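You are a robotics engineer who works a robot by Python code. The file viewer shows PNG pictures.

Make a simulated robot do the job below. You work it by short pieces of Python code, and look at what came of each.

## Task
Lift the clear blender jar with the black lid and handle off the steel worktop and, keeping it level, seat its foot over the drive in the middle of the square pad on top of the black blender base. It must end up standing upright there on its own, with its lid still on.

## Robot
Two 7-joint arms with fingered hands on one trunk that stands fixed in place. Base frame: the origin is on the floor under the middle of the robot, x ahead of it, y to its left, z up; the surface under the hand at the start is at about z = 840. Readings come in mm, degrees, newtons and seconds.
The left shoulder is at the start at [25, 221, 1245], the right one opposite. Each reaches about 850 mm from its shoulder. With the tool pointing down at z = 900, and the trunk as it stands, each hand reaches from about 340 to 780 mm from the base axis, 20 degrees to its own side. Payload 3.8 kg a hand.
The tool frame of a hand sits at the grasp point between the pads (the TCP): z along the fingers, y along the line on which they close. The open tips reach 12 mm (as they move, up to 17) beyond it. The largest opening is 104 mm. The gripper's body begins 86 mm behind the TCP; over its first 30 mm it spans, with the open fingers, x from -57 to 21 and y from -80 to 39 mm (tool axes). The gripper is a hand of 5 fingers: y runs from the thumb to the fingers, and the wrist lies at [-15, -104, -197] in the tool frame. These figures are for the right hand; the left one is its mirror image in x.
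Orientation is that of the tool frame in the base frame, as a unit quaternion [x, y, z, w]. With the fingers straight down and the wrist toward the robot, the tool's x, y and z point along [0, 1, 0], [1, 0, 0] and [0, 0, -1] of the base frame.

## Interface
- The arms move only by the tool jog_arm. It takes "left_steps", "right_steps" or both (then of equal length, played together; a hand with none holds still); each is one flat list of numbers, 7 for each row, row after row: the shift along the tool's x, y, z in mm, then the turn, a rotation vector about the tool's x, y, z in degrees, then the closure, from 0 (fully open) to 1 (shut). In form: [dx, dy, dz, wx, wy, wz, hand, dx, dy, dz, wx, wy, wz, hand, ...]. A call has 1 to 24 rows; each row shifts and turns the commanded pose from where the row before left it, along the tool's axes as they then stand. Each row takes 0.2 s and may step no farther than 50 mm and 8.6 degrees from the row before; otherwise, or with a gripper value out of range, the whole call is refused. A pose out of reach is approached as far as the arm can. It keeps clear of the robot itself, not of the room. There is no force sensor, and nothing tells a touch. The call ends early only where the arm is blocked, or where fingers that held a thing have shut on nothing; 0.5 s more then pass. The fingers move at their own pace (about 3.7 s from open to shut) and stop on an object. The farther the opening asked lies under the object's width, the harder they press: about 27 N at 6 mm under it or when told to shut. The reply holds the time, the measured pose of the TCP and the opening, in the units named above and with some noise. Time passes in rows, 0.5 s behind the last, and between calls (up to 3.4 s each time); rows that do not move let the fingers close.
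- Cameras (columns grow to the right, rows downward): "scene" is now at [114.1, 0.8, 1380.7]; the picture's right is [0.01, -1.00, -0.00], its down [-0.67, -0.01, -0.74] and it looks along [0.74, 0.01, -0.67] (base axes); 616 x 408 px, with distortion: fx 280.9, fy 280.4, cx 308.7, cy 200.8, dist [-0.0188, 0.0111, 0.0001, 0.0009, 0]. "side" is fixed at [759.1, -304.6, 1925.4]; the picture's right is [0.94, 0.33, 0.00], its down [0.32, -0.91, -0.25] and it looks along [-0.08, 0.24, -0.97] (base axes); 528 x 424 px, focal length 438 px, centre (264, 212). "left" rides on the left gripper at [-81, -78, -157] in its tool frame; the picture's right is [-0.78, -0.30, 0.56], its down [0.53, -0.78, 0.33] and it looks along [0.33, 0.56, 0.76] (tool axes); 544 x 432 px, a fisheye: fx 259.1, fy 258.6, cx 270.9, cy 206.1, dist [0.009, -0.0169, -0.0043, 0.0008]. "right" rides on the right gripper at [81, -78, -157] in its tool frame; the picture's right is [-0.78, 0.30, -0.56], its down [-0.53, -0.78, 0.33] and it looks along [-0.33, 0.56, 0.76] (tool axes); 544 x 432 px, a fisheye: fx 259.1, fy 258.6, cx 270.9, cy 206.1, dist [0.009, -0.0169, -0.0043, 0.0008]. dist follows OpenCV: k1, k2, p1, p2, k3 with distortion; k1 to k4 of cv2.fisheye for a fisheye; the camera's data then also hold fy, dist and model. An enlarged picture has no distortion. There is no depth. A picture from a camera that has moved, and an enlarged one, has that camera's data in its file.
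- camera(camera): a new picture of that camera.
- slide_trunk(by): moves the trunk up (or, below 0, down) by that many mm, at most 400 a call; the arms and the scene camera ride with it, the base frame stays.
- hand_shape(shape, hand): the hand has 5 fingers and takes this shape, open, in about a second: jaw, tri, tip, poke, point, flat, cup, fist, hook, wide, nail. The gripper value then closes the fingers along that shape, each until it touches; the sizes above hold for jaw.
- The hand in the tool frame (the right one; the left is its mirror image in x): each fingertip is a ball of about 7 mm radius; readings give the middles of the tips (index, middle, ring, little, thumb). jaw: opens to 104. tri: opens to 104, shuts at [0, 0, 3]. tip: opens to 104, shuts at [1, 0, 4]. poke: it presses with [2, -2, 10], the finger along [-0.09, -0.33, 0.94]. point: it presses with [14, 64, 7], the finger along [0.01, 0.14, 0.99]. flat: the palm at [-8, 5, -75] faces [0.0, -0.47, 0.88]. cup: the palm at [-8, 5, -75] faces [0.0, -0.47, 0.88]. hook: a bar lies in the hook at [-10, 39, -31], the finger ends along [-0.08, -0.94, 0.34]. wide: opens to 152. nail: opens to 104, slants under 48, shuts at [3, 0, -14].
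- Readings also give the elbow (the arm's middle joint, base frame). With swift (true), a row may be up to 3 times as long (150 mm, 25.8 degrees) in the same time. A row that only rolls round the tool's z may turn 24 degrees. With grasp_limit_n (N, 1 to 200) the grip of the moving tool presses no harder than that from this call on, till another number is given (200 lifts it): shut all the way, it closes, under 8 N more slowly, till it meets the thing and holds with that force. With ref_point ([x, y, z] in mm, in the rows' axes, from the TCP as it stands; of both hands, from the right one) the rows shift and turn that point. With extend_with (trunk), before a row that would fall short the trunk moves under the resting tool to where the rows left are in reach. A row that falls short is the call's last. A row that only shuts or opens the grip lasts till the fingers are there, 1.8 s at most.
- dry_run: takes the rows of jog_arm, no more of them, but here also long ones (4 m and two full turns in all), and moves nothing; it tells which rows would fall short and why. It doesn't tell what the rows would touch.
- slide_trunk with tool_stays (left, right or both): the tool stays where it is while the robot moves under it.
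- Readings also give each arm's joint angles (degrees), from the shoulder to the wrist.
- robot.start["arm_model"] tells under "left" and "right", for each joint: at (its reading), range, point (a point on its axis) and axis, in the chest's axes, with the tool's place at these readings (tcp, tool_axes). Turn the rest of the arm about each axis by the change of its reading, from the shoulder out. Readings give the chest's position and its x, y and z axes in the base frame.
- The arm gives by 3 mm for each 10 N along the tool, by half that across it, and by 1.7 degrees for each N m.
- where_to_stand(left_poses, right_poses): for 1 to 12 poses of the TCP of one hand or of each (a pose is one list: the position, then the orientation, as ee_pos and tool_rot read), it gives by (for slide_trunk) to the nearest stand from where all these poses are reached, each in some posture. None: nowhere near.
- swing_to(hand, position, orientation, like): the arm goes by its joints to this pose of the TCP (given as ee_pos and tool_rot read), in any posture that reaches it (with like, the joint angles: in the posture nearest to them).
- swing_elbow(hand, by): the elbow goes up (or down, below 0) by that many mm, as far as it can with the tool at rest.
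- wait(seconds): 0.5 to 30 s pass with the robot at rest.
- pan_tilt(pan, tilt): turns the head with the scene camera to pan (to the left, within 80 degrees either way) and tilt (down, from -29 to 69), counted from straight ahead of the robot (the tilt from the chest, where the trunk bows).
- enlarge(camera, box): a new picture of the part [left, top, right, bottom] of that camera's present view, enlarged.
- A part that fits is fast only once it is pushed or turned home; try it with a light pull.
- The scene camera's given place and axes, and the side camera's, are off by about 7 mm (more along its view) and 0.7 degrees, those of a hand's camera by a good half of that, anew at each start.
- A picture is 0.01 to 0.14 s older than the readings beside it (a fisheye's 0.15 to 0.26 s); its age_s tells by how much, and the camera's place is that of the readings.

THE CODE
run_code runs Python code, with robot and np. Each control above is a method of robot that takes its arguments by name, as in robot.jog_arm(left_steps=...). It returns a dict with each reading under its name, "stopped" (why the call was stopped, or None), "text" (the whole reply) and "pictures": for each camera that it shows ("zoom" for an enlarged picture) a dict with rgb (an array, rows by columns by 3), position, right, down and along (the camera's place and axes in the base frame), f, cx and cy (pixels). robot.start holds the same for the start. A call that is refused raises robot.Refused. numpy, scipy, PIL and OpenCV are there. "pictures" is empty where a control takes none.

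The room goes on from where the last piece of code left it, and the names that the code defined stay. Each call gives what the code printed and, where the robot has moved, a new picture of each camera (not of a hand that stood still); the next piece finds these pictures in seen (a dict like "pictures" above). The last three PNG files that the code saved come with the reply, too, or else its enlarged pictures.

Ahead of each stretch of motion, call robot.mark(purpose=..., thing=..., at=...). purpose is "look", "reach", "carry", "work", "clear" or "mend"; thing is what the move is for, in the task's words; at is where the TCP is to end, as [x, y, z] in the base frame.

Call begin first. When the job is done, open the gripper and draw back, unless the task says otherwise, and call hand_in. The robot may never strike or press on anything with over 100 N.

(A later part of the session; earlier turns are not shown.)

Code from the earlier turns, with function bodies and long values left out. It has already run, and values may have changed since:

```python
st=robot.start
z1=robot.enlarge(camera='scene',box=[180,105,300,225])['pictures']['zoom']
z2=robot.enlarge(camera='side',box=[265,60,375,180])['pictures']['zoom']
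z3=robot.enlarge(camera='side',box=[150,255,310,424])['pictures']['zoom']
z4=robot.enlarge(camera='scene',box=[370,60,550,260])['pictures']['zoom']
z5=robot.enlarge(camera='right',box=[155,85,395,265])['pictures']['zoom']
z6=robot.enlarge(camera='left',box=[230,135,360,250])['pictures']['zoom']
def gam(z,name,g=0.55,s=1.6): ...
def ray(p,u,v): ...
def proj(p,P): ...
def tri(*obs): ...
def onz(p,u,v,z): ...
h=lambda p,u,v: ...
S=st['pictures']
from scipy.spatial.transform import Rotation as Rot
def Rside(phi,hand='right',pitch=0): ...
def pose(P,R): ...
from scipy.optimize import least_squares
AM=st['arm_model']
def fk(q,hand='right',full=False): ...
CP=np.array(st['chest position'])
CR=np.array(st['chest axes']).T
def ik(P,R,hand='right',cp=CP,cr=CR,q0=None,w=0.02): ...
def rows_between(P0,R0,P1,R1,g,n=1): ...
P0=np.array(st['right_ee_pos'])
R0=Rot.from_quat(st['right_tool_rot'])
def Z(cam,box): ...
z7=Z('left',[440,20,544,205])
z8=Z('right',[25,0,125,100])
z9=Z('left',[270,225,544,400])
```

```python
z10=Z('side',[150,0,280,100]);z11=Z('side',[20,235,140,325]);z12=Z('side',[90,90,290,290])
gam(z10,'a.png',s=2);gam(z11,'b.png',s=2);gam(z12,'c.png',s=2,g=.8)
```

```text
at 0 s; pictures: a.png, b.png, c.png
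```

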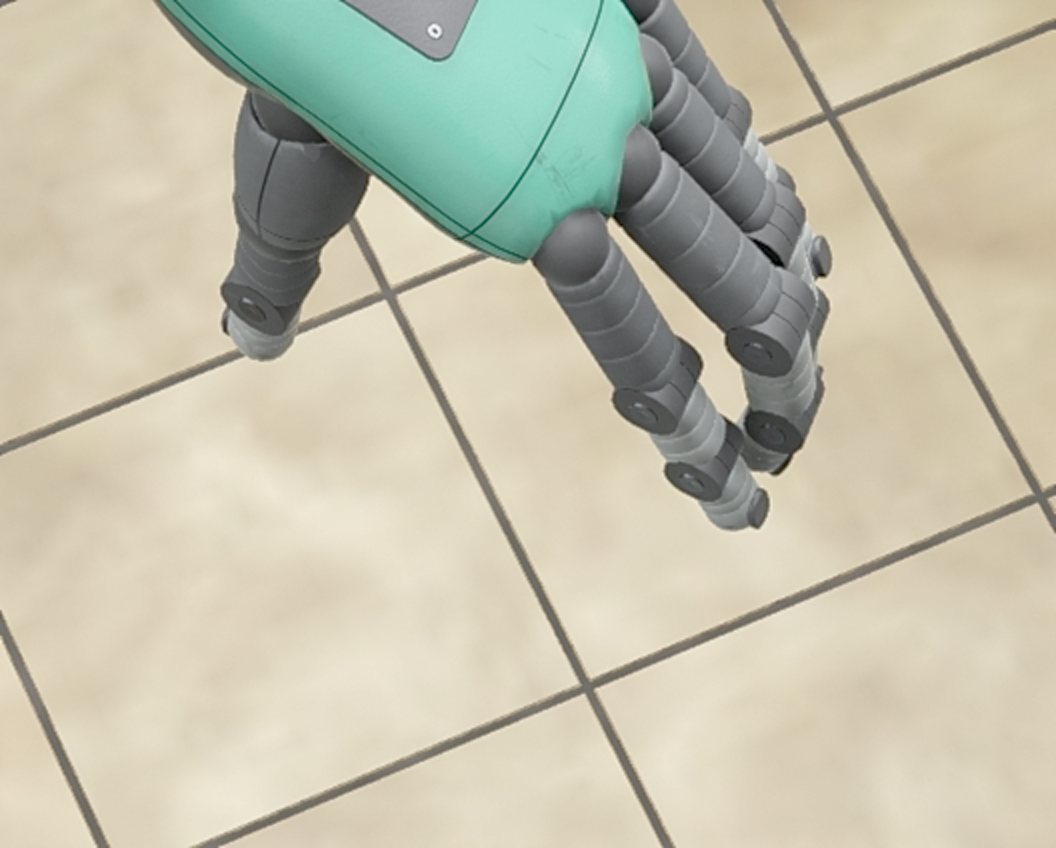

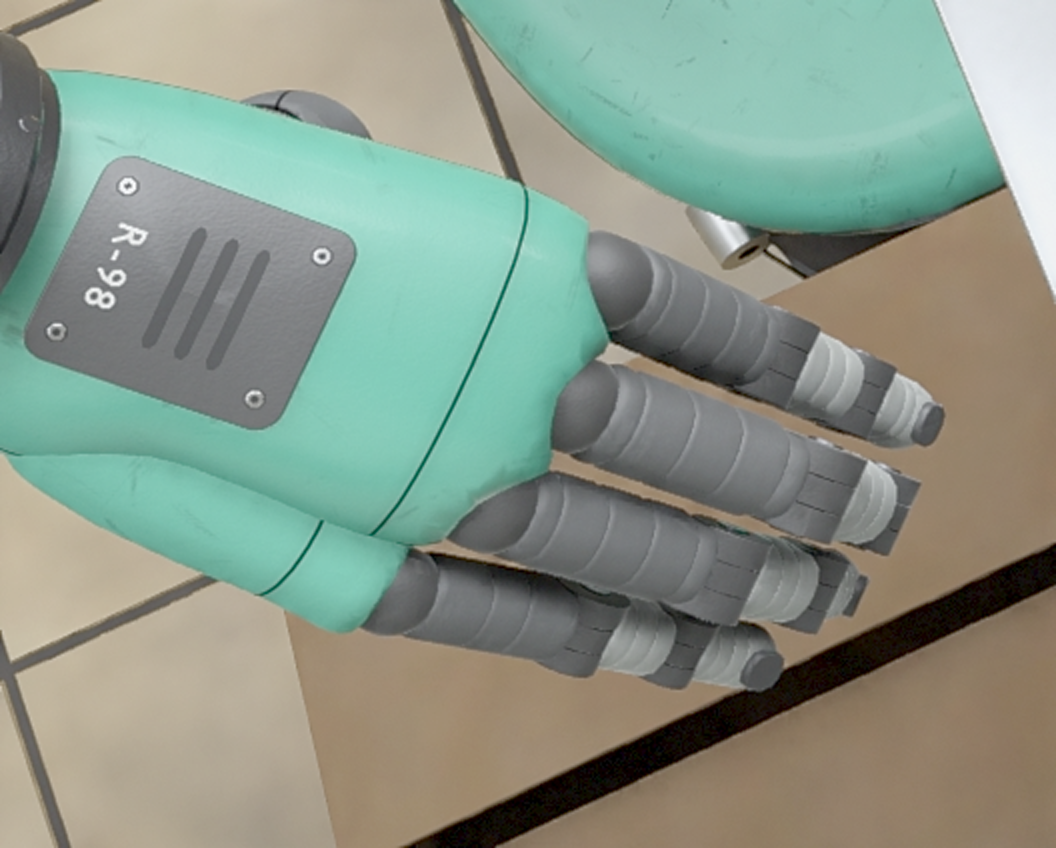

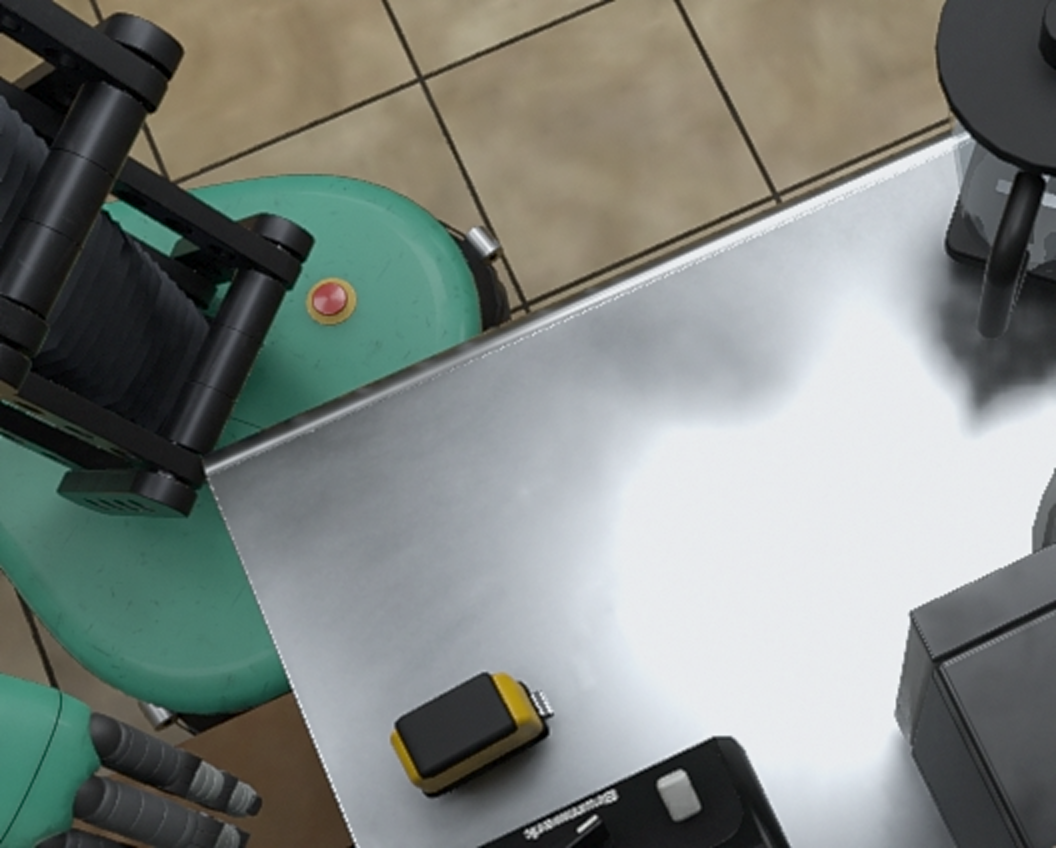

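```python
z13=Z('scene',[10,190,330,404]);z14=Z('scene',[290,75,400,195]);z15=Z('right',[135,0,245,140])
gam(z13,'a.png',s=2,g=1);gam(z14,'b.png',s=2,g=.8);gam(z15,'c.png',s=2,g=.8)
```

```text
at 0 s; pictures: a.png, b.png, c.png
```

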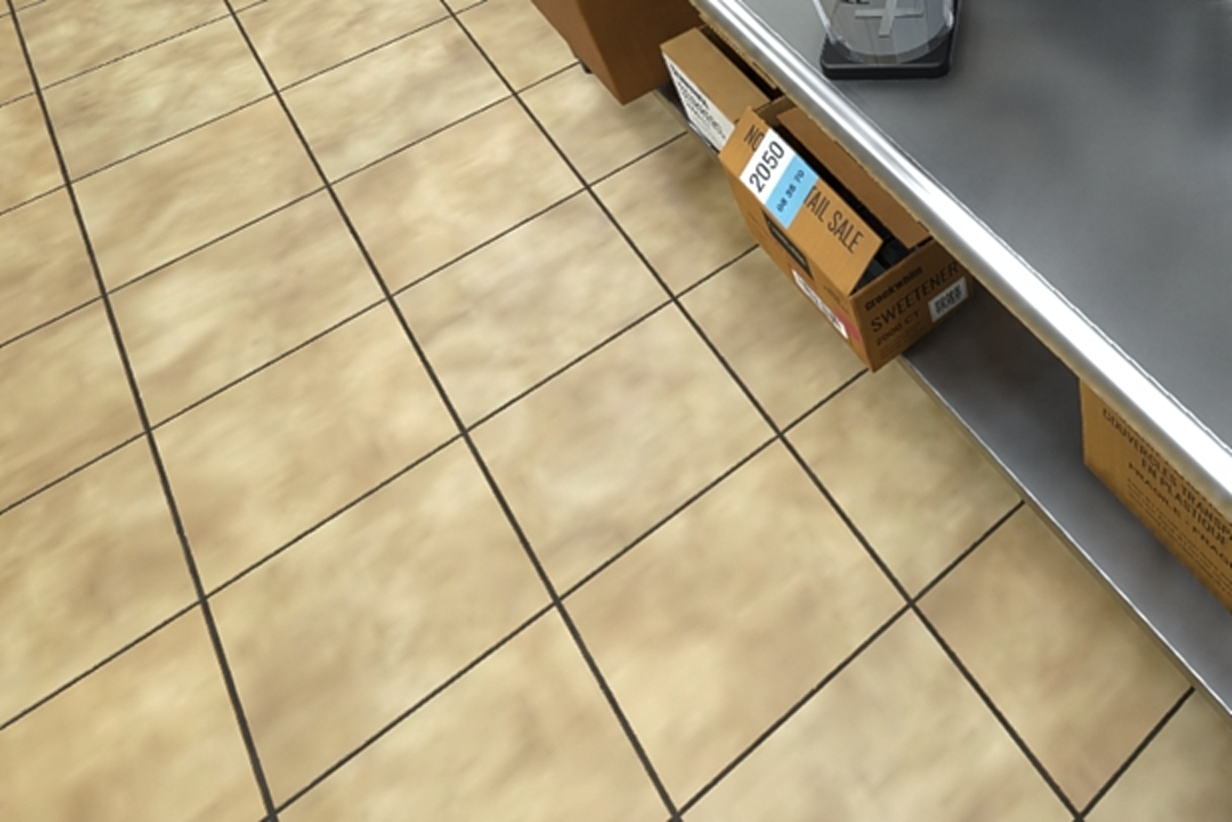

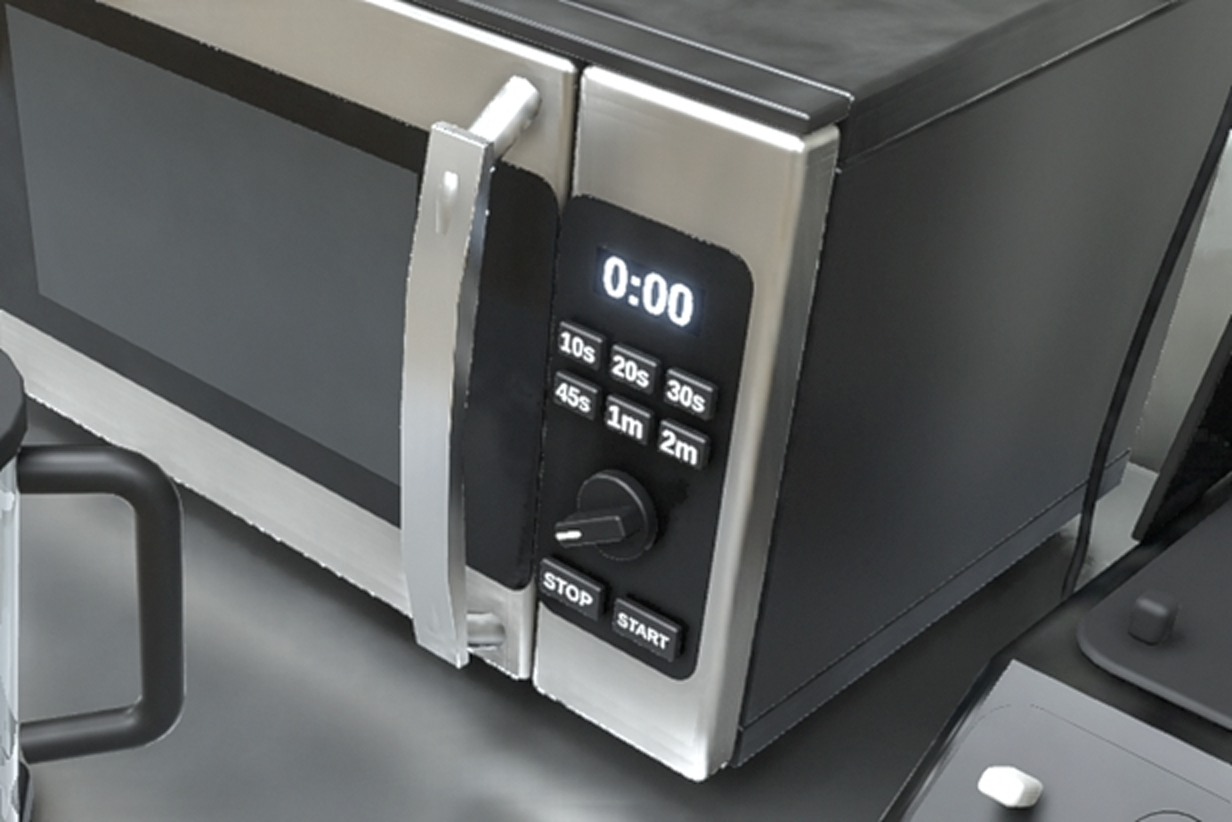

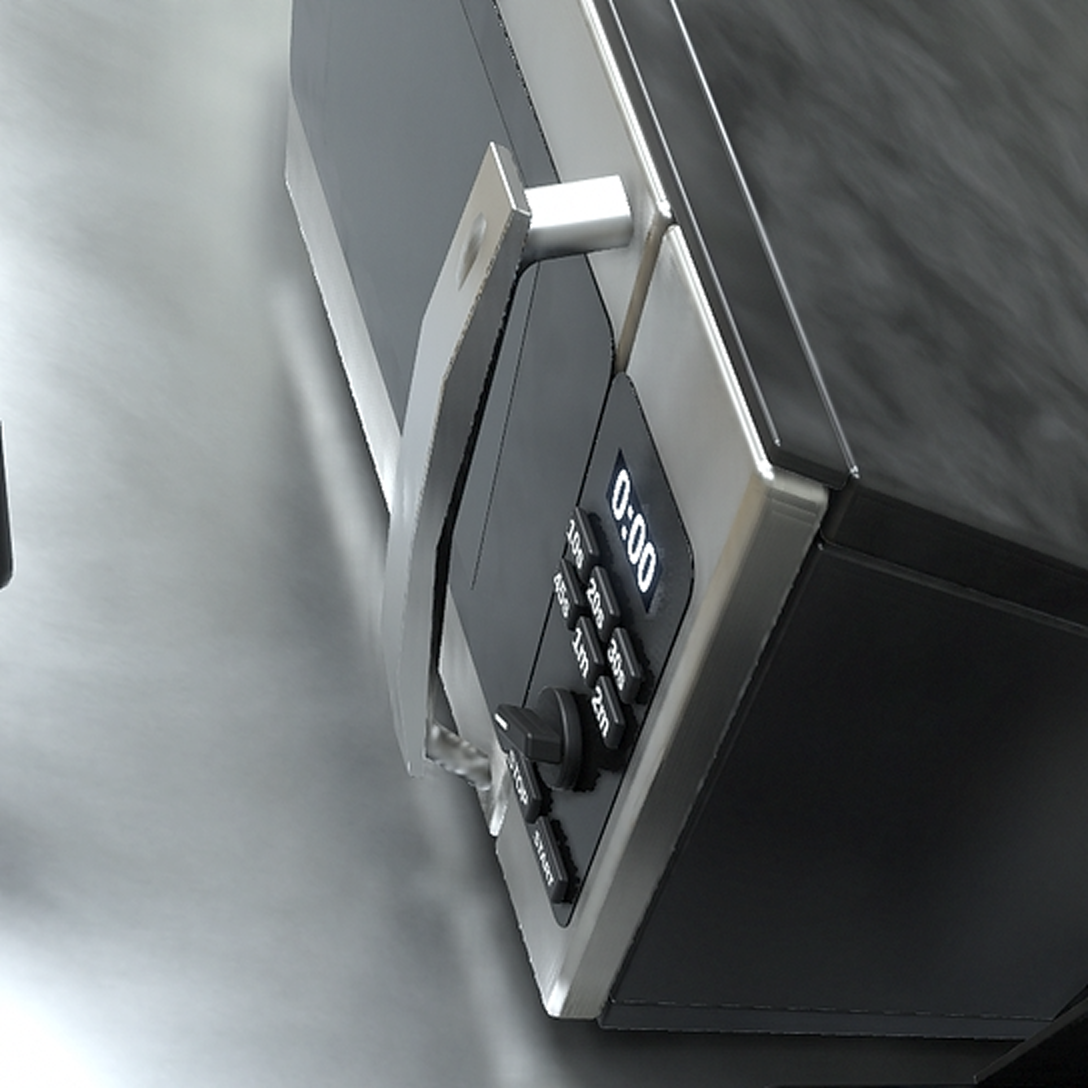

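```python
camof={}
for n,zs in dict(scene=[z1,z4,z13,z14,S['scene']],side=[z2,z3,z10,z11,z12,S['side']],right=[z5,z8,z15,S['right']],left=[z6,z7,z9,S['left']]).items():
    for z in zs: z['cam']=n
cams=['scene','side','right','left']
def corr(p,c):
    M=np.stack([p['right'],p['down'],p['along']],1);U,_,Vt=np.linalg.svd(M);M=U@Vt
    q=dict(p);q['position']=np.array(p['position'])+M@c[:3]
    M2=M@Rot.from_rotvec(np.radians(c[3:6])).as_matrix()
    q['right'],q['down'],q['along']=M2.T
    return q
pts={'drive':[(z3,511,471.5),(z4,588,446),(z5,498,583),(z7,732,623)],
'A':[(z3,578,284),(z4,466,425),(z5,383,473),(z7,592,698)],
'B':[(z3,327,404),(z4,653,508),(z5,459,690),(z7,912,629)],
'C':[(z3,437,671),(z4,730,425),(z7,923,473)],
'D':[(z3,693,542),(z4,553,355),(z5,556,467),(z7,619,568)],
'pulse':[(z3,276,245),(z4,572,628),(z5,286,756),(z7,847,807)],
'blade':[(z1,621,606),(z6,651,731),(z8,614,879)],
'knob':[(z1,522,126),(z2,527,241),(z8,413,349)],
'estop':[(z9,474,505),(z12,329,298)],
'colon':[(z14,634,287),(z15,628,517),(z7,241,758)],
'mwcorner':[(z14,851,97),(z15,855,474),(z7,338,585),(z12,937,661)],
'mwhandle_top':[(z14,484,146),(z15,516,209),(z7,145,763)],
'mwhandle_bot':[(z14,458,668),(z15,411,777),(z7,216,938)],
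'mwknob':[(z14,569,535),(z15,502,721)]}
def tipW(r,hand,i): return np.array(r[hand+'_ee_pos'])+Rot.from_quat(r[hand+'_tool_rot']).apply(r[hand+'_fingertips'][i])
known=[(tipW(st,'left',4),[(z10,262,330),(z1,370,150),(z9,72,260)]),(tipW(st,'left',0),[(z10,735,503),(z6,275,552)]),
(tipW(st,'right',0),[(z11,912,418),(z4,829,270),(z5,551,632)]),(tipW(st,'right',4),[(z4,1066,456)]),(tipW(st,'right',3),[(z11,752,660)])]
floor=[(z12,420,79),(z12,777,196),(z12,526,305),(z10,390,290),(z10,831,113),(z10,589,686),(z10,1040,495),(z2,821,191),(z2,23,540),
(z9,372,240),(z9,220,184),(z9,184,311),(z9,145,449),(z9,300,571),(z9,103,600),(z9,256,762),(z9,492,1004),(z9,208,972),(z9,944,461),
(z13,911,603),(z13,779,434),(z13,674,299),(z13,587,187),(z13,515,94),(z13,557,601),(z13,465,432),(z13,390,296),(z13,328,185),(z13,203,599),(z13,148,430),(z13,104,294),(z13,68,183),
(z8,258,837),(z8,242,675),(z8,275,1018),(z8,229,524)]
F=np.array([onz(*h(*o),0)[:2] for o in floor])
a0=np.radians(44.5);G=lambda a:np.array([[np.cos(a),np.sin(a)],[-np.sin(a),np.cos(a)]])
uv=(F-F[0])@G(a0).T
pitch=np.linalg.norm(F[1]-F[2]);print(pitch);idx=np.round(uv/pitch);print(np.abs(uv/pitch-idx).max())
names=list(pts)
x0=np.r_[np.zeros(24),F[0],a0,pitch,np.concatenate([tri(*[h(*o) for o in pts[n]])[0] for n in names])]
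def angres(o,X,C,sig_mm=0):
    p,u,v=h(*o);p=corr(p,C[p['cam']]);oo,d=ray(p,u,v);w=X-oo;L=np.linalg.norm(w)
    return np.cross(d,w/L)/np.hypot(0.001,sig_mm/L)
def res(x):
    C={n:x[6*i:6*i+6] for i,n in enumerate(cams)};r=[]
    for n in cams:
        k=1 if n in('scene','side') else .55
        r.append(C[n]/(k*np.array([4,4,7,.4,.4,.4])))
    for j,n in enumerate(names):
        for o in pts[n]: r.append(angres(o,x[28+3*j:31+3*j],C,0.5))
    for X,os in known:
        for o in os: r.append(angres(o,X,C,1.5))
    for o,ij in zip(floor,idx):
        r.append(angres(o,np.r_[x[24:26]+x[27]*ij@G(x[26]),0],C))
    return np.concatenate(r)
sol=least_squares(res,x0,loss='soft_l1',x_scale='jac');x=sol.x
CAL={n:x[6*i:6*i+6] for i,n in enumerate(cams)}
np.set_printoptions(precision=2)
print(CAL,x[24:28],np.abs(sol.fun).max(),np.sqrt(np.mean(sol.fun**2)))
PT={n:x[28+3*j:31+3*j] for j,n in enumerate(names)}
hc=lambda p,u,v:(corr(p,CAL[p['cam']]),(u-.5)/2,(v-.5)/2)
for n in names: print(n,PT[n],tri(*[hc(*o) for o in pts[n]])[1])
for X,os in known: print([np.linalg.norm(angres(o,X,CAL,1.5)).round(1) for o in os])
```

```text
304.89409583737023
0.14633016170883104
{'scene': array([ 6.14, -3.44, -4.05, -0.26,  0.55, -0.04]), 'side': array([-3.91,  4.2 ,  0.63,  0.22, -0.05, -0.12]), 'right': array([ 1.93,  1.05, -8.39, -0.04,  0.37,  0.17]), 'left': array([-3.91,  1.55, -5.21,  0.21,  0.1 , -0.  ])} [-38.8  493.77   0.78 305.11] 2.36976578424794 0.5550063577798653
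drive [ 697.39 -377.26  965.26] [0.43 1.11 0.76 0.92]
A [ 698.33 -296.08  980.53] [0.78 0.64 0.38 0.4 ]
B [ 617.04 -376.17  981.47] [0.55 0.49 1.36 0.99]
C [ 697.61 -457.62  982.03] [0.14 0.1  0.17]
D [ 777.74 -376.92  981.87] [0.28 0.1  0.41 0.25]
pulse [ 564.16 -326.24  937.46] [0.93 0.46 0.6  0.12]
blade [707.21 183.2  868.49] [1.35 1.53 0.79]
knob [ 707.78  184.39 1081.23] [0.15 0.17 0.12]
estop [ 81.54 140.3  270.82] [1.37 1.37]
colon [ 769.86 -102.91 1069.45] [0.65 0.58 1.22]
mwcorner [ 747.47 -164.19 1146.3 ] [0.26 1.23 0.53 0.93]
mwhandle_top [ 782.65  -44.54 1114.35] [1.39 0.06 1.34]
mwhandle_bot [782.75 -44.76 884.87] [0.95 0.29 0.93]
mwknob [757.07 -85.46 970.66] [0.09 0.09]
[np.float64(0.6), np.float64(0.5), np.float64(1.1)]
[np.float64(0.3), np.float64(0.9)]
[np.float64(1.4), np.float64(0.7), np.float64(0.1)]
[np.float64(0.1)]
[np.float64(0.9)]
at 0 s; pictures: none, as the robot has not moved
```

```python
np.set_printoptions(precision=1)
J=np.array([707.6,184.0])
T=lambda *os: tri(*[hc(*o) for o in os])
print('handle top corner',T((z1,866,278),(z6,772,238),(z8,772,765),(z2,398,655)))
print('handle bot corner',T((z1,870,514),(z6,903,445),(z8,793,941),(z2,384,752)))
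print('handle top root',T((z1,735,266),(z8,660,672),(z2,448,512),(z6,578,345)))
print('handle bot root',T((z1,735,538),(z8,695,896),(z6,745,588)))
print('foot top corner FR',T((z1,724,697),(z6,853,781),(z8,650,976),(z2,310,620)))
print('foot bot corner FR',T((z1,727,720),(z6,869,797),(z8,655,993),(z2,308,634)))
print('foot top corner FL',T((z1,503,697),(z6,610,940),(z8,468,861)))
print('foot top corner BR',T((z2,536,688),(z8,757,935),(z1,744,562)))
def onplane(o,P0,n):
    oo,d=ray(*hc(*o));return oo+d*((P0-oo)@n)/(d@n)
az=np.radians(-86);e=np.array([np.cos(az),np.sin(az),0]);n=np.array([-e[1],e[0],0]);J3=np.r_[J,0]
for nm,o in dict(bar_out=(z1,901,400),bar_in=(z1,858,400),top_up=(z1,790,241),top_low=(z1,790,290),bot_up=(z1,790,510),bot_low=(z1,790,552),wall_top=(z1,735,295),wall_bot=(z1,737,510)).items():
    X=onplane(o,J3,n);print(nm,round((X-J3)@e,1),round(X[2],1))
# distance of silhouette rays from the axis
for nm,o in dict(lidL=(z1,326,228),lidR=(z1,744,190),wl1=(z1,368,315),wl2=(z1,440,477),wl3=(z1,505,620),wr1=(z1,735,295),wr2=(z1,737,510),bi=(z1,858,400),bo=(z1,901,400)).items():
    oo,d=ray(*hc(*o));t=((J-oo[:2])@d[:2])/(d[:2]@d[:2]);X=oo+t*d;print(nm,np.linalg.norm(X[:2]-J).round(1),X[2].round(1))
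# bar axis from two planes
def hline(o):
    oo,d=ray(*hc(*o));d=d[:2]/np.linalg.norm(d[:2]);return oo[:2],np.array([-d[1],d[0]])
L=[hline(o) for o in [(z1,879.5,400),(z8,790,860),(z6,848,342)]]
BAR=np.linalg.lstsq(np.array([l[1] for l in L]),np.array([l[0]@l[1] for l in L]),rcond=None)[0]
print('bar',BAR,[(BAR-l[0])@l[1] for l in L],np.linalg.norm(BAR-J),np.degrees(np.arctan2(*(BAR-J)[::-1])))
print([round((BAR-hline(o)[0])@hline(o)[1],1) for o in [(z1,858,400),(z1,901,400),(z8,770,860),(z8,810,860)]])
DR=PT['drive'];ub=np.array([.7071,-.7071,0]);vb=np.array([-.7071,-.7071,0])
def pad(X): X=np.array(X)-np.r_[DR[:2],0];return np.array([X@ub,X@vb,X[2]])
for nm,os in dict(wingR_bot=[(z4,757,512),(z5,574,752),(z7,1020,546),(z3,310,598)],wingL_bot=[(z4,458,386),(z5,450,425)],wingL_top=[(z4,597,80),(z5,772,204),(z7,627,230)],rimL=[(z4,618,50),(z5,818,190),(z7,642,160)],panelBL=[(z4,382,458),(z5,275,444),(z7,505,778)],panelBR=[(z4,667,597),(z5,394,787),(z7,985,710)]).items():
    X,r=T(*os);print(nm,X,pad(X),r)
```

```text
handle top corner (array([ 709.3,   70.8, 1022.4]), array([1.9, 2.4, 2.5, 2.1]))
handle bot corner (array([711.5,  78. , 915.1]), array([1.9, 1.6, 1.2, 0.3]))
handle top root (array([ 709.6,  117.9, 1027.4]), array([1.2, 1.1, 0.6, 1.7]))
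handle bot root (array([709.5, 133. , 901.5]), array([1. , 1.1, 1.2]))
foot top corner FR (array([667.5, 138.9, 855.9]), array([1.8, 0.8, 2.9, 2.1]))
foot bot corner FR (array([667.3, 139.3, 842.6]), array([1.5, 1.1, 2.6, 1.7]))
foot top corner FL (array([664.2, 224.2, 857.6]), array([1.7, 2.1, 2.8]))
foot top corner BR (array([753.5, 142.7, 850.4]), array([2.5, 3.2, 1.9]))
bar_out 120.3 964.9
bar_in 104.0 965.6
top_up 85.0 1034.7
top_low 83.0 1014.7
bot_up 73.2 913.8
bot_low 71.1 892.3
wall_top 63.1 1013.3
wall_bot 52.3 914.8
lidL 69.8 1058.6
lidR 70.5 1050.5
wl1 64.7 1023.1
wl2 56.0 949.6
wl3 46.6 874.3
wr1 62.5 1008.0
wr2 51.7 908.6
bi 103.7 960.4
bo 120.2 961.2
bar [711.5  71.4] [np.float64(-0.22595330956017096), np.float64(0.015214568882932237), np.float64(0.2135983201433192)] 112.66138895171277 -88.03166444292094
[np.float64(-8.3), np.float64(7.9), np.float64(-8.6), np.float64(8.8)]
wingR_bot [ 637.  -452.5  961.8] [ 10.5  95.9 961.8] [1.2 1.3 2.  0.6]
wingL_bot [ 774.1 -318.2  960. ] [ 12.5 -96.  960. ] [0.7 0.7]
wingL_top [ 818.6 -362.7 1145.1] [  75.4  -96.  1145.1] [0.4 0.8 1.1]
rimL [ 832.9 -376.4 1158.1] [  95.3  -96.4 1158.1] [0.1 0.2 0.1]
panelBL [ 698.  -248.7  954.8] [-90.5 -91.3 954.8] [0.9 2.5 2.4]
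panelBR [ 568.1 -372.6  958. ] [-94.7  88.1 958. ] [0.2 0.3 0.3]
at 0 s; pictures: none, as the robot has not moved
```

```python
def graspTCP(bar,z,phi,b=(-17,10,-55)):
    R=Rside(phi);return np.r_[bar[:2],z]-R.apply(b),R
BARP=DR[:2]+112.3*vb[:2]
for phi in (60,70,80,90):
    P,R=graspTCP(BAR,964,phi);P2,R2=graspTCP(BARP,1087,phi-47)
    print(phi,P,P2,robot.where_to_stand(right_poses=[pose(P,R),pose(P2,R2)])['text'])
    for dz in (-100,-150,-200):
        print('  ',dz,*ik(P,R,cp=CP+[0,0,dz]),*ik(P2,R2,cp=CP+[0,0,dz]))
P,R=graspTCP(BAR,964,75)
robot.mark(purpose='reach',thing='blender jar handle',at=[float(a) for a in P])
r=robot.hand_shape(shape='hook',hand='right');print(r['text'])
z16=Z('side',[15,215,145,325]);z17=Z('scene',[480,20,616,190]);z18=Z('right',[180,100,440,340])
z16['cam']='side';z17['cam']='scene';z18['cam']='right'
gam(z16,'a.png',s=2);gam(z17,'b.png',s=2);gam(z18,'c.png',s=2)
```

```text
60 [730.3 124.  981. ] [ 669.3 -434.6 1104. ] by: -200.0
   -100 [ 46.7 -23.   -4.2  47.3  35.7  -6.1  41. ] 0.0534677971303905 [ 37.4  -0.3  26.1  95.9  -3.5 -36.9  78.2] 0.02591551975305049
   -150 [ 47.6 -23.   -6.3  54.4   8.8 -13.   69.9] 0.06080234498313452 [ 39.3  10.1  17.6  96.8  -5.7 -44.2  91.4] 0.02460320656387103
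   -200 [ 50.3 -23.   -7.6  58.7   2.  -19.6  78.6] 0.047815365612236926 [ 44.   19.1  10.7  96.3  -4.2 -50.8  99.7] 0.022406227713209305
70 [720.9 126.5 981. ] [ 664.7 -426.  1104. ] by: -300.0
   -100 [ 49.6 -13.6 -17.2  46.   73.7 -11.9  20.2] 0.03919032440148289 [ 34.2   8.4  23.9  95.7  16.8 -39.8  71.4] 0.01830732108394619
   -150 [ 50.  -15.6 -13.2  53.3  46.4 -17.7  44.3] 0.020190296253884705 [ 38.1  14.1  19.6  96.6  14.2 -45.2  79.6] 0.017911616953783065
   -200 [ 52.4 -16.8 -11.5  57.7  34.1 -23.3  56.1] 0.022020845525010723 [ 43.3  20.3  14.9  96.1  13.7 -50.1  86.3] 0.01708603107648222
80 [711.2 127.3 981. ] [ 658.7 -418.3 1104. ] by: -300.0
   -100 [ 73.3   4.5 -85.7  40.   48.6  14.7 115.8] 0.11755667120015376 [ 31.7  17.9  21.4  93.4  36.9 -41.   65.1] 0.012965181852750798
   -150 [ 54.  -11.3 -15.7  48.3  73.5 -25.4  23.9] 0.02780346567880086 [ 36.6  21.5  19.   94.4  33.9 -45.8  71.7] 0.012891513156447161
   -200 [ 56.9  -9.7 -18.5  53.1  63.4 -27.   39.6] 0.01930146222076106 [ 42.5  25.8  15.6  93.8  32.5 -50.   77.3] 0.012533053953055944
90 [701.5 126.4 981. ] [ 651.4 -411.8 1104. ] by: -300.0
   -100 [ 62.  -14.5   0.4  25.   88.3 -40.2  -8. ] 0.10043260643240721 [ 30.7  26.7  18.7  89.1  58.  -42.   56.1] 0.008482619916994307
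   -150 [ 59.7 -12.4  -8.   37.9  83.  -38.6   9. ] 0.04438191268617125 [ 36.   29.2  17.2  90.   54.2 -46.2  62.7] 0.00861189593428491
   -200 [ 61.6 -10.4 -12.6  44.1  78.5 -38.3  21.4] 0.03201453774357793 [ 42.3  32.4  14.4  89.5  52.1 -50.   68.2] 0.008480158762006152
clock: 1.6
left_ee_pos: [499.0, 126.8, 1216.6]
left_tool_rot: [0.707, 0.707, 0.001, 0.0]
left_grip_width: 103.6
left_shape: jaw
left_fingertips: [[-6.0, 58.2, 3.5], [11.0, 59.1, 4.1], [28.4, 60.8, -0.8], [43.6, 56.8, -18.6], [0.7, -58.7, 2.5]]
left_joint angles: [76.4, 31.7, -40.7, 108.0, 49.9, -112.2, 48.2]
left_elbow: [277.4, 358.6, 1191.7]
right_ee_pos: [447.6, -323.0, 1186.3]
right_tool_rot: [0.707, 0.707, -0.001, -0.001]
right_grip_width: 40.1
right_shape: hook
right_fingertips: [[8.3, 33.7, -15.7], [-10.1, 39.1, -9.3], [-27.3, 34.1, -12.5], [-47.3, 24.8, -28.4], [46.9, 50.3, -41.9]]
right_joint angles: [47.9, 66.7, -12.4, 119.2, 68.0, -98.0, 31.8]
right_elbow: [130.1, -488.8, 1180.2]
trunk travel left (down, up): [-318.0, 138.0]
chest position: [-15.1, -0.1, 1246.8]
chest axes: [[0.9987, 0.0, -0.0519], [0.0, 1.0, 0.0001], [0.0519, -0.0001, 0.9987]]
head pan, tilt: [0.5, 39.3]
at 2 s; pictures: scene, right, side, a.png, b.png, c.png
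```

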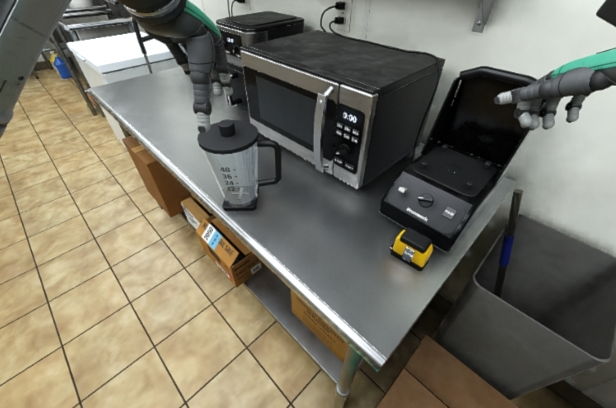

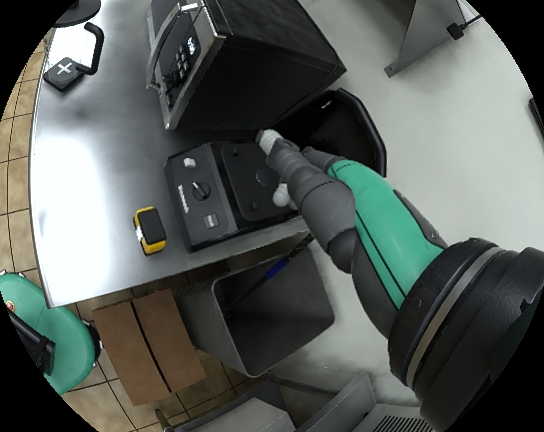

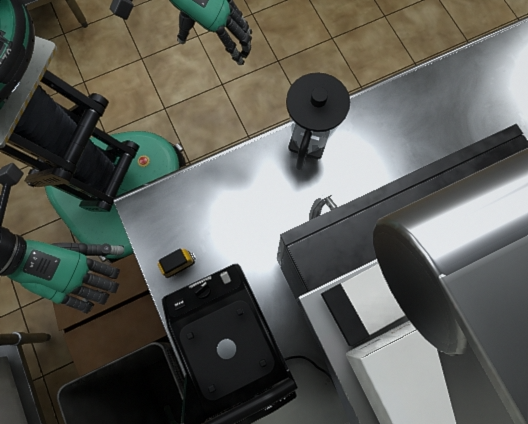

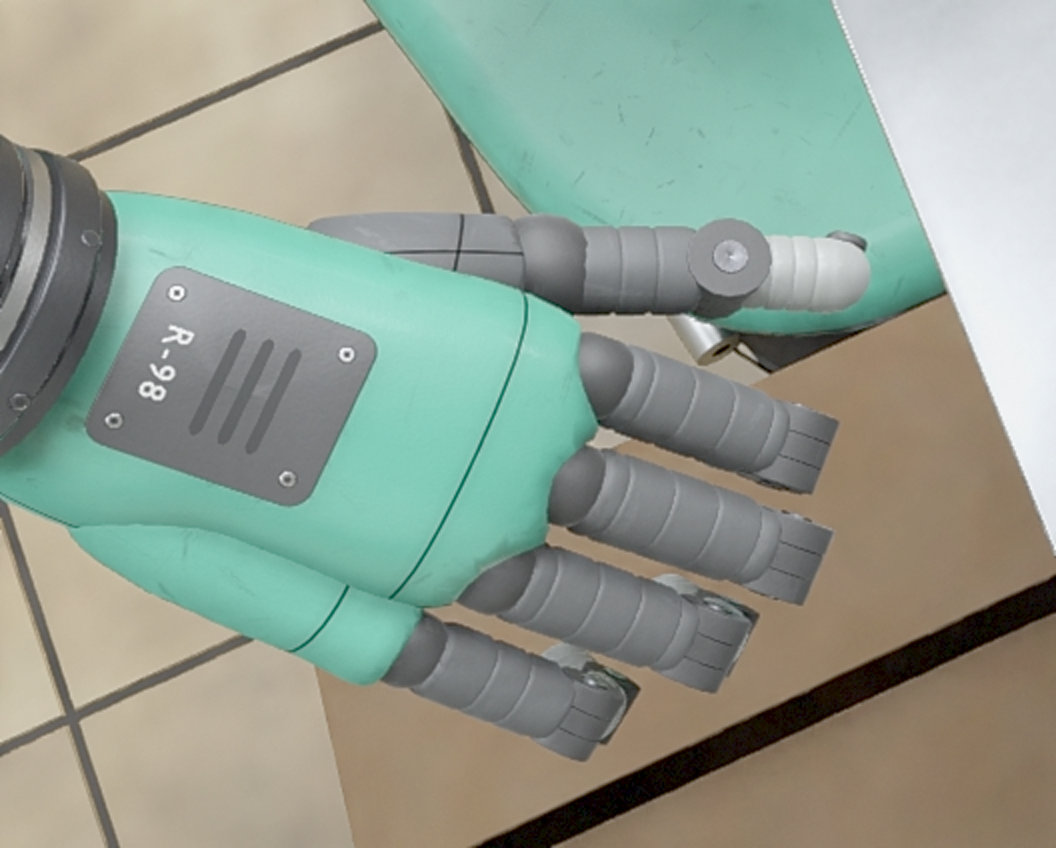

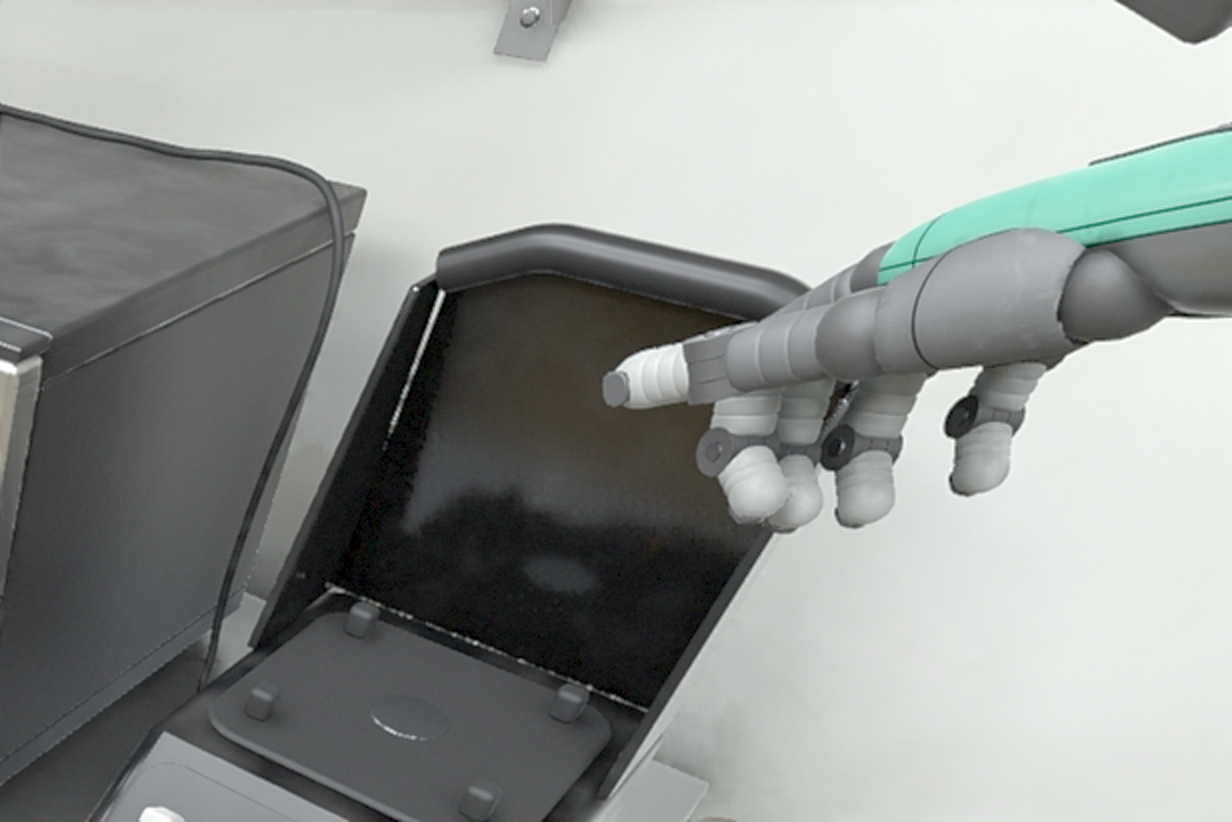

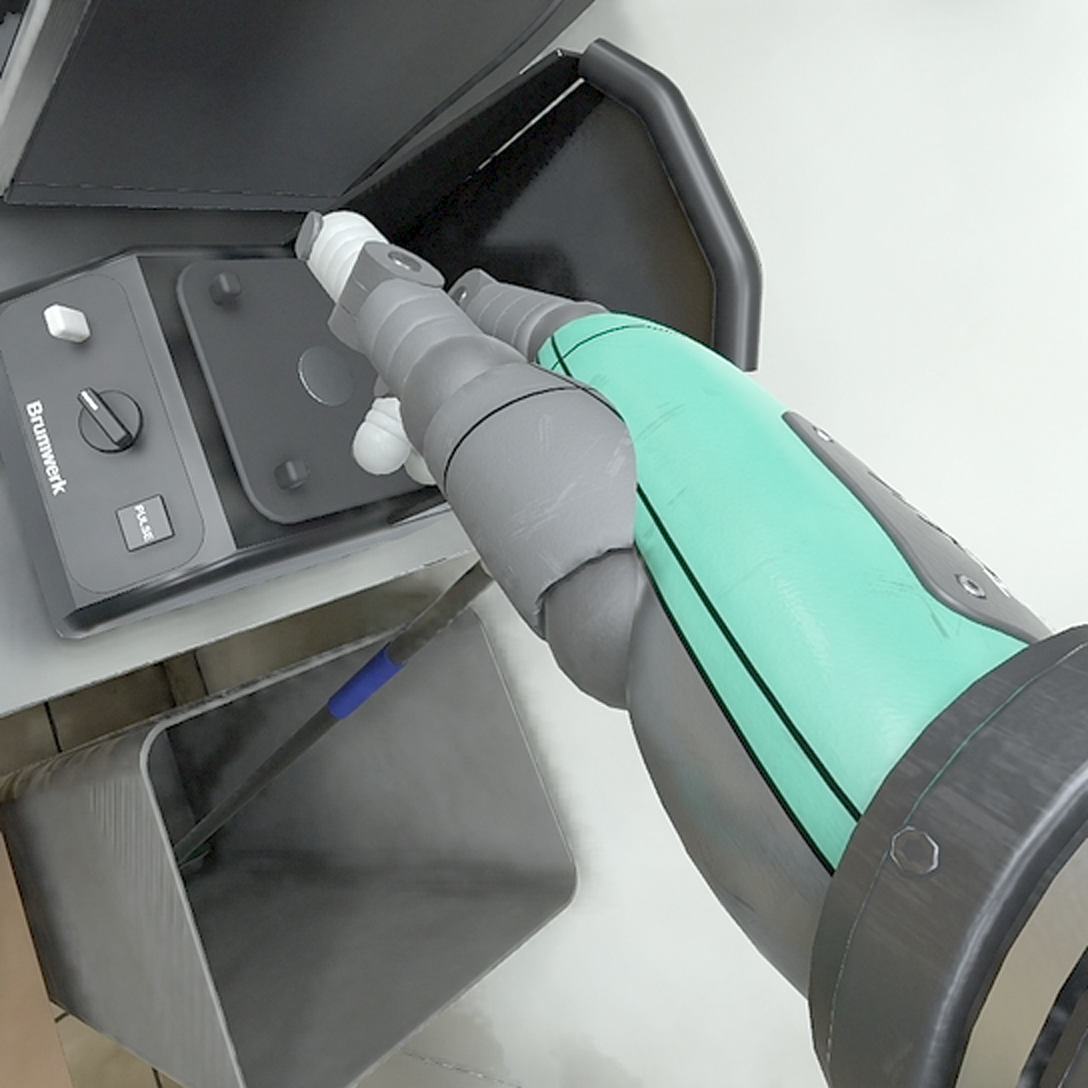

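```python
def toT(r,X): return Rot.from_quat(r['right_tool_rot']).inv().apply(np.array(X)-r['right_ee_pos'])
for nm,os in dict(thMCP=[(z16,545,265),(z17,860,335),(z18,450,385)],thIP=[(z16,725,270),(z17,715,365),(z18,385,300)],thTip=[(z16,832,274),(z17,640,378),(z18,335,245)],thBase=[(z17,1110,295),(z18,600,630)],iTip=[(z17,755,495),(z18,380,445)]).items():
    X,e_=T(*os);print(nm,toT(r,X),e_)
Rh=Rot.from_quat(r['right_tool_rot']);Ph=np.array(r['right_ee_pos']);nP=np.array([0,-.47,.883])
for nm,o in dict(iM=(598,375),mM=(570,485),rM=(500,578),lM=(415,648),iP=(795,447),mP=(790,556),rP=(712,645),lP=(583,712)).items():
    print(nm,toT(r,onplane((z16,*o),Ph+Rh.apply(np.array([-8,5,-75])-(10 if nm[1]=='M' else 4)*nP),Rh.apply(nP))))
print('mop blue top',T((z4,817,722),(z18,392,655)),'top',onplane((z4,853,540),T((z4,817,722),(z18,392,655))[0],vb))
for phi in (60,70,80,90):
    P,R=graspTCP(BAR,964,phi,(-17,9,-59))
    for dz in (0,100,150,200,250):
        print(phi,dz,robot.dry_run(right_steps=rows_between(Ph,Rh,P+[0,0,dz],R,0))['text'].split('\n')[0])
```

```text
thMCP [ 29.2   7.5 -73. ] [0.5 0.8 1.3]
thIP [ 39.9  34.3 -54.6] [0.7 1.  1.4]
thTip [ 48.2  50.9 -43.5] [0.5 0.1 0.6]
thBase [ 13.4 -32.8 -96.2] [0.2 0.2]
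iTip [  9.2  36.3 -15.4] [1.3 1.3]
iM [ 12.3  27.2 -74.5]
mM [ -9.1  30.6 -72.7]
rM [-29.9  26.4 -74.9]
lM [-47.   18.6 -79.1]
iP [ 12.3  60.8 -49.8]
mP [ -8.1  67.7 -46.2]
rP [-29.4  61.4 -49.5]
lP [-49.1  45.9 -57.8]
mop blue top (array([ 684. , -632.5,  719.5]), array([0.6, 0.6])) top [-3698.6  3750.1  4624.5]
60 0 right hand would fall short: row 1 (row 1: the arm is stretched; short by 10.0 mm and 2.0 degrees; the last pose is in reach with the trunk moved by -100.0 mm; with extend_with the robot looks for a place from which the rows are in reach)
60 100 every row is in reach
60 150 every row is in reach
60 200 every row is in reach
60 250 every row is in reach
70 0 right hand would fall short: row 1 (row 1: the arm is stretched; short by 12.0 mm and 2.0 degrees; the last pose is in reach with the trunk moved by -100.0 mm; with extend_with the robot looks for a place from which the rows are in reach)
70 100 every row is in reach
70 150 every row is in reach
70 200 every row is in reach
70 250 every row is in reach
80 0 right hand would fall short: row 1 (row 1: the arm is stretched; short by 20.0 mm and 3.0 degrees; the last pose is in reach with the trunk moved by -100.0 mm; with extend_with the robot looks for a place from which the rows are in reach)
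80 100 every row is in reach
80 150 every row is in reach
80 200 every row is in reach
80 250 every row is in reach
90 0 right hand would fall short: row 1 (row 1: the arm is stretched; short by 34.0 mm and 6.0 degrees; the last pose is in reach with the trunk moved by -150.0 mm; with extend_with the robot looks for a place from which the rows are in reach)
90 100 every row is in reach
90 150 every row is in reach
90 200 every row is in reach
90 250 every row is in reach
at 2 s; pictures: scene, side
```

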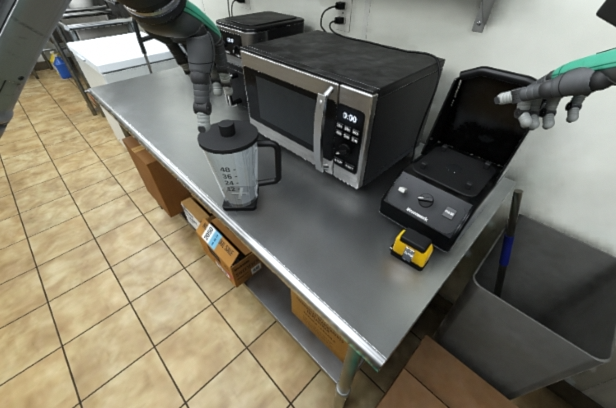

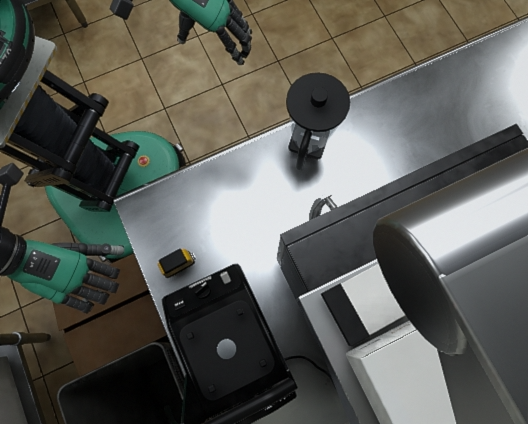

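```python
r=robot.slide_trunk(by=-130);print(r['text'])
```

```text
clock: 3.8
left_ee_pos: [498.2, 127.0, 1087.7]
left_tool_rot: [0.707, 0.707, 0.001, 0.001]
left_grip_width: 103.6
left_shape: jaw
left_fingertips: [[-6.0, 58.2, 3.5], [11.0, 59.1, 4.1], [28.4, 60.8, -0.8], [43.6, 56.8, -18.6], [0.7, -58.7, 2.5]]
left_joint angles: [85.7, 35.1, -41.1, 115.4, 55.4, -115.3, 54.1]
left_elbow: [308.2, 373.1, 1066.0]
right_ee_pos: [447.5, -323.0, 1056.1]
right_tool_rot: [0.707, 0.707, 0.001, 0.002]
right_grip_width: 39.8
right_shape: hook
right_fingertips: [[7.4, 33.0, -16.3], [-9.6, 37.6, -10.5], [-28.6, 30.4, -16.0], [-46.2, 21.6, -30.4], [51.1, 47.3, -42.3]]
right_joint angles: [45.5, 71.9, -0.2, 126.0, 73.6, -98.4, 34.4]
right_elbow: [137.6, -498.1, 1047.5]
trunk travel left (down, up): [-188.0, 268.0]
chest position: [22.6, -0.8, 1115.6]
chest axes: [[0.9828, 0.0, -0.1847], [0.0, 1.0, 0.0001], [0.1847, -0.0001, 0.9828]]
head pan, tilt: [0.5, 39.3]
at 4 s; pictures: scene, right, left, side
```

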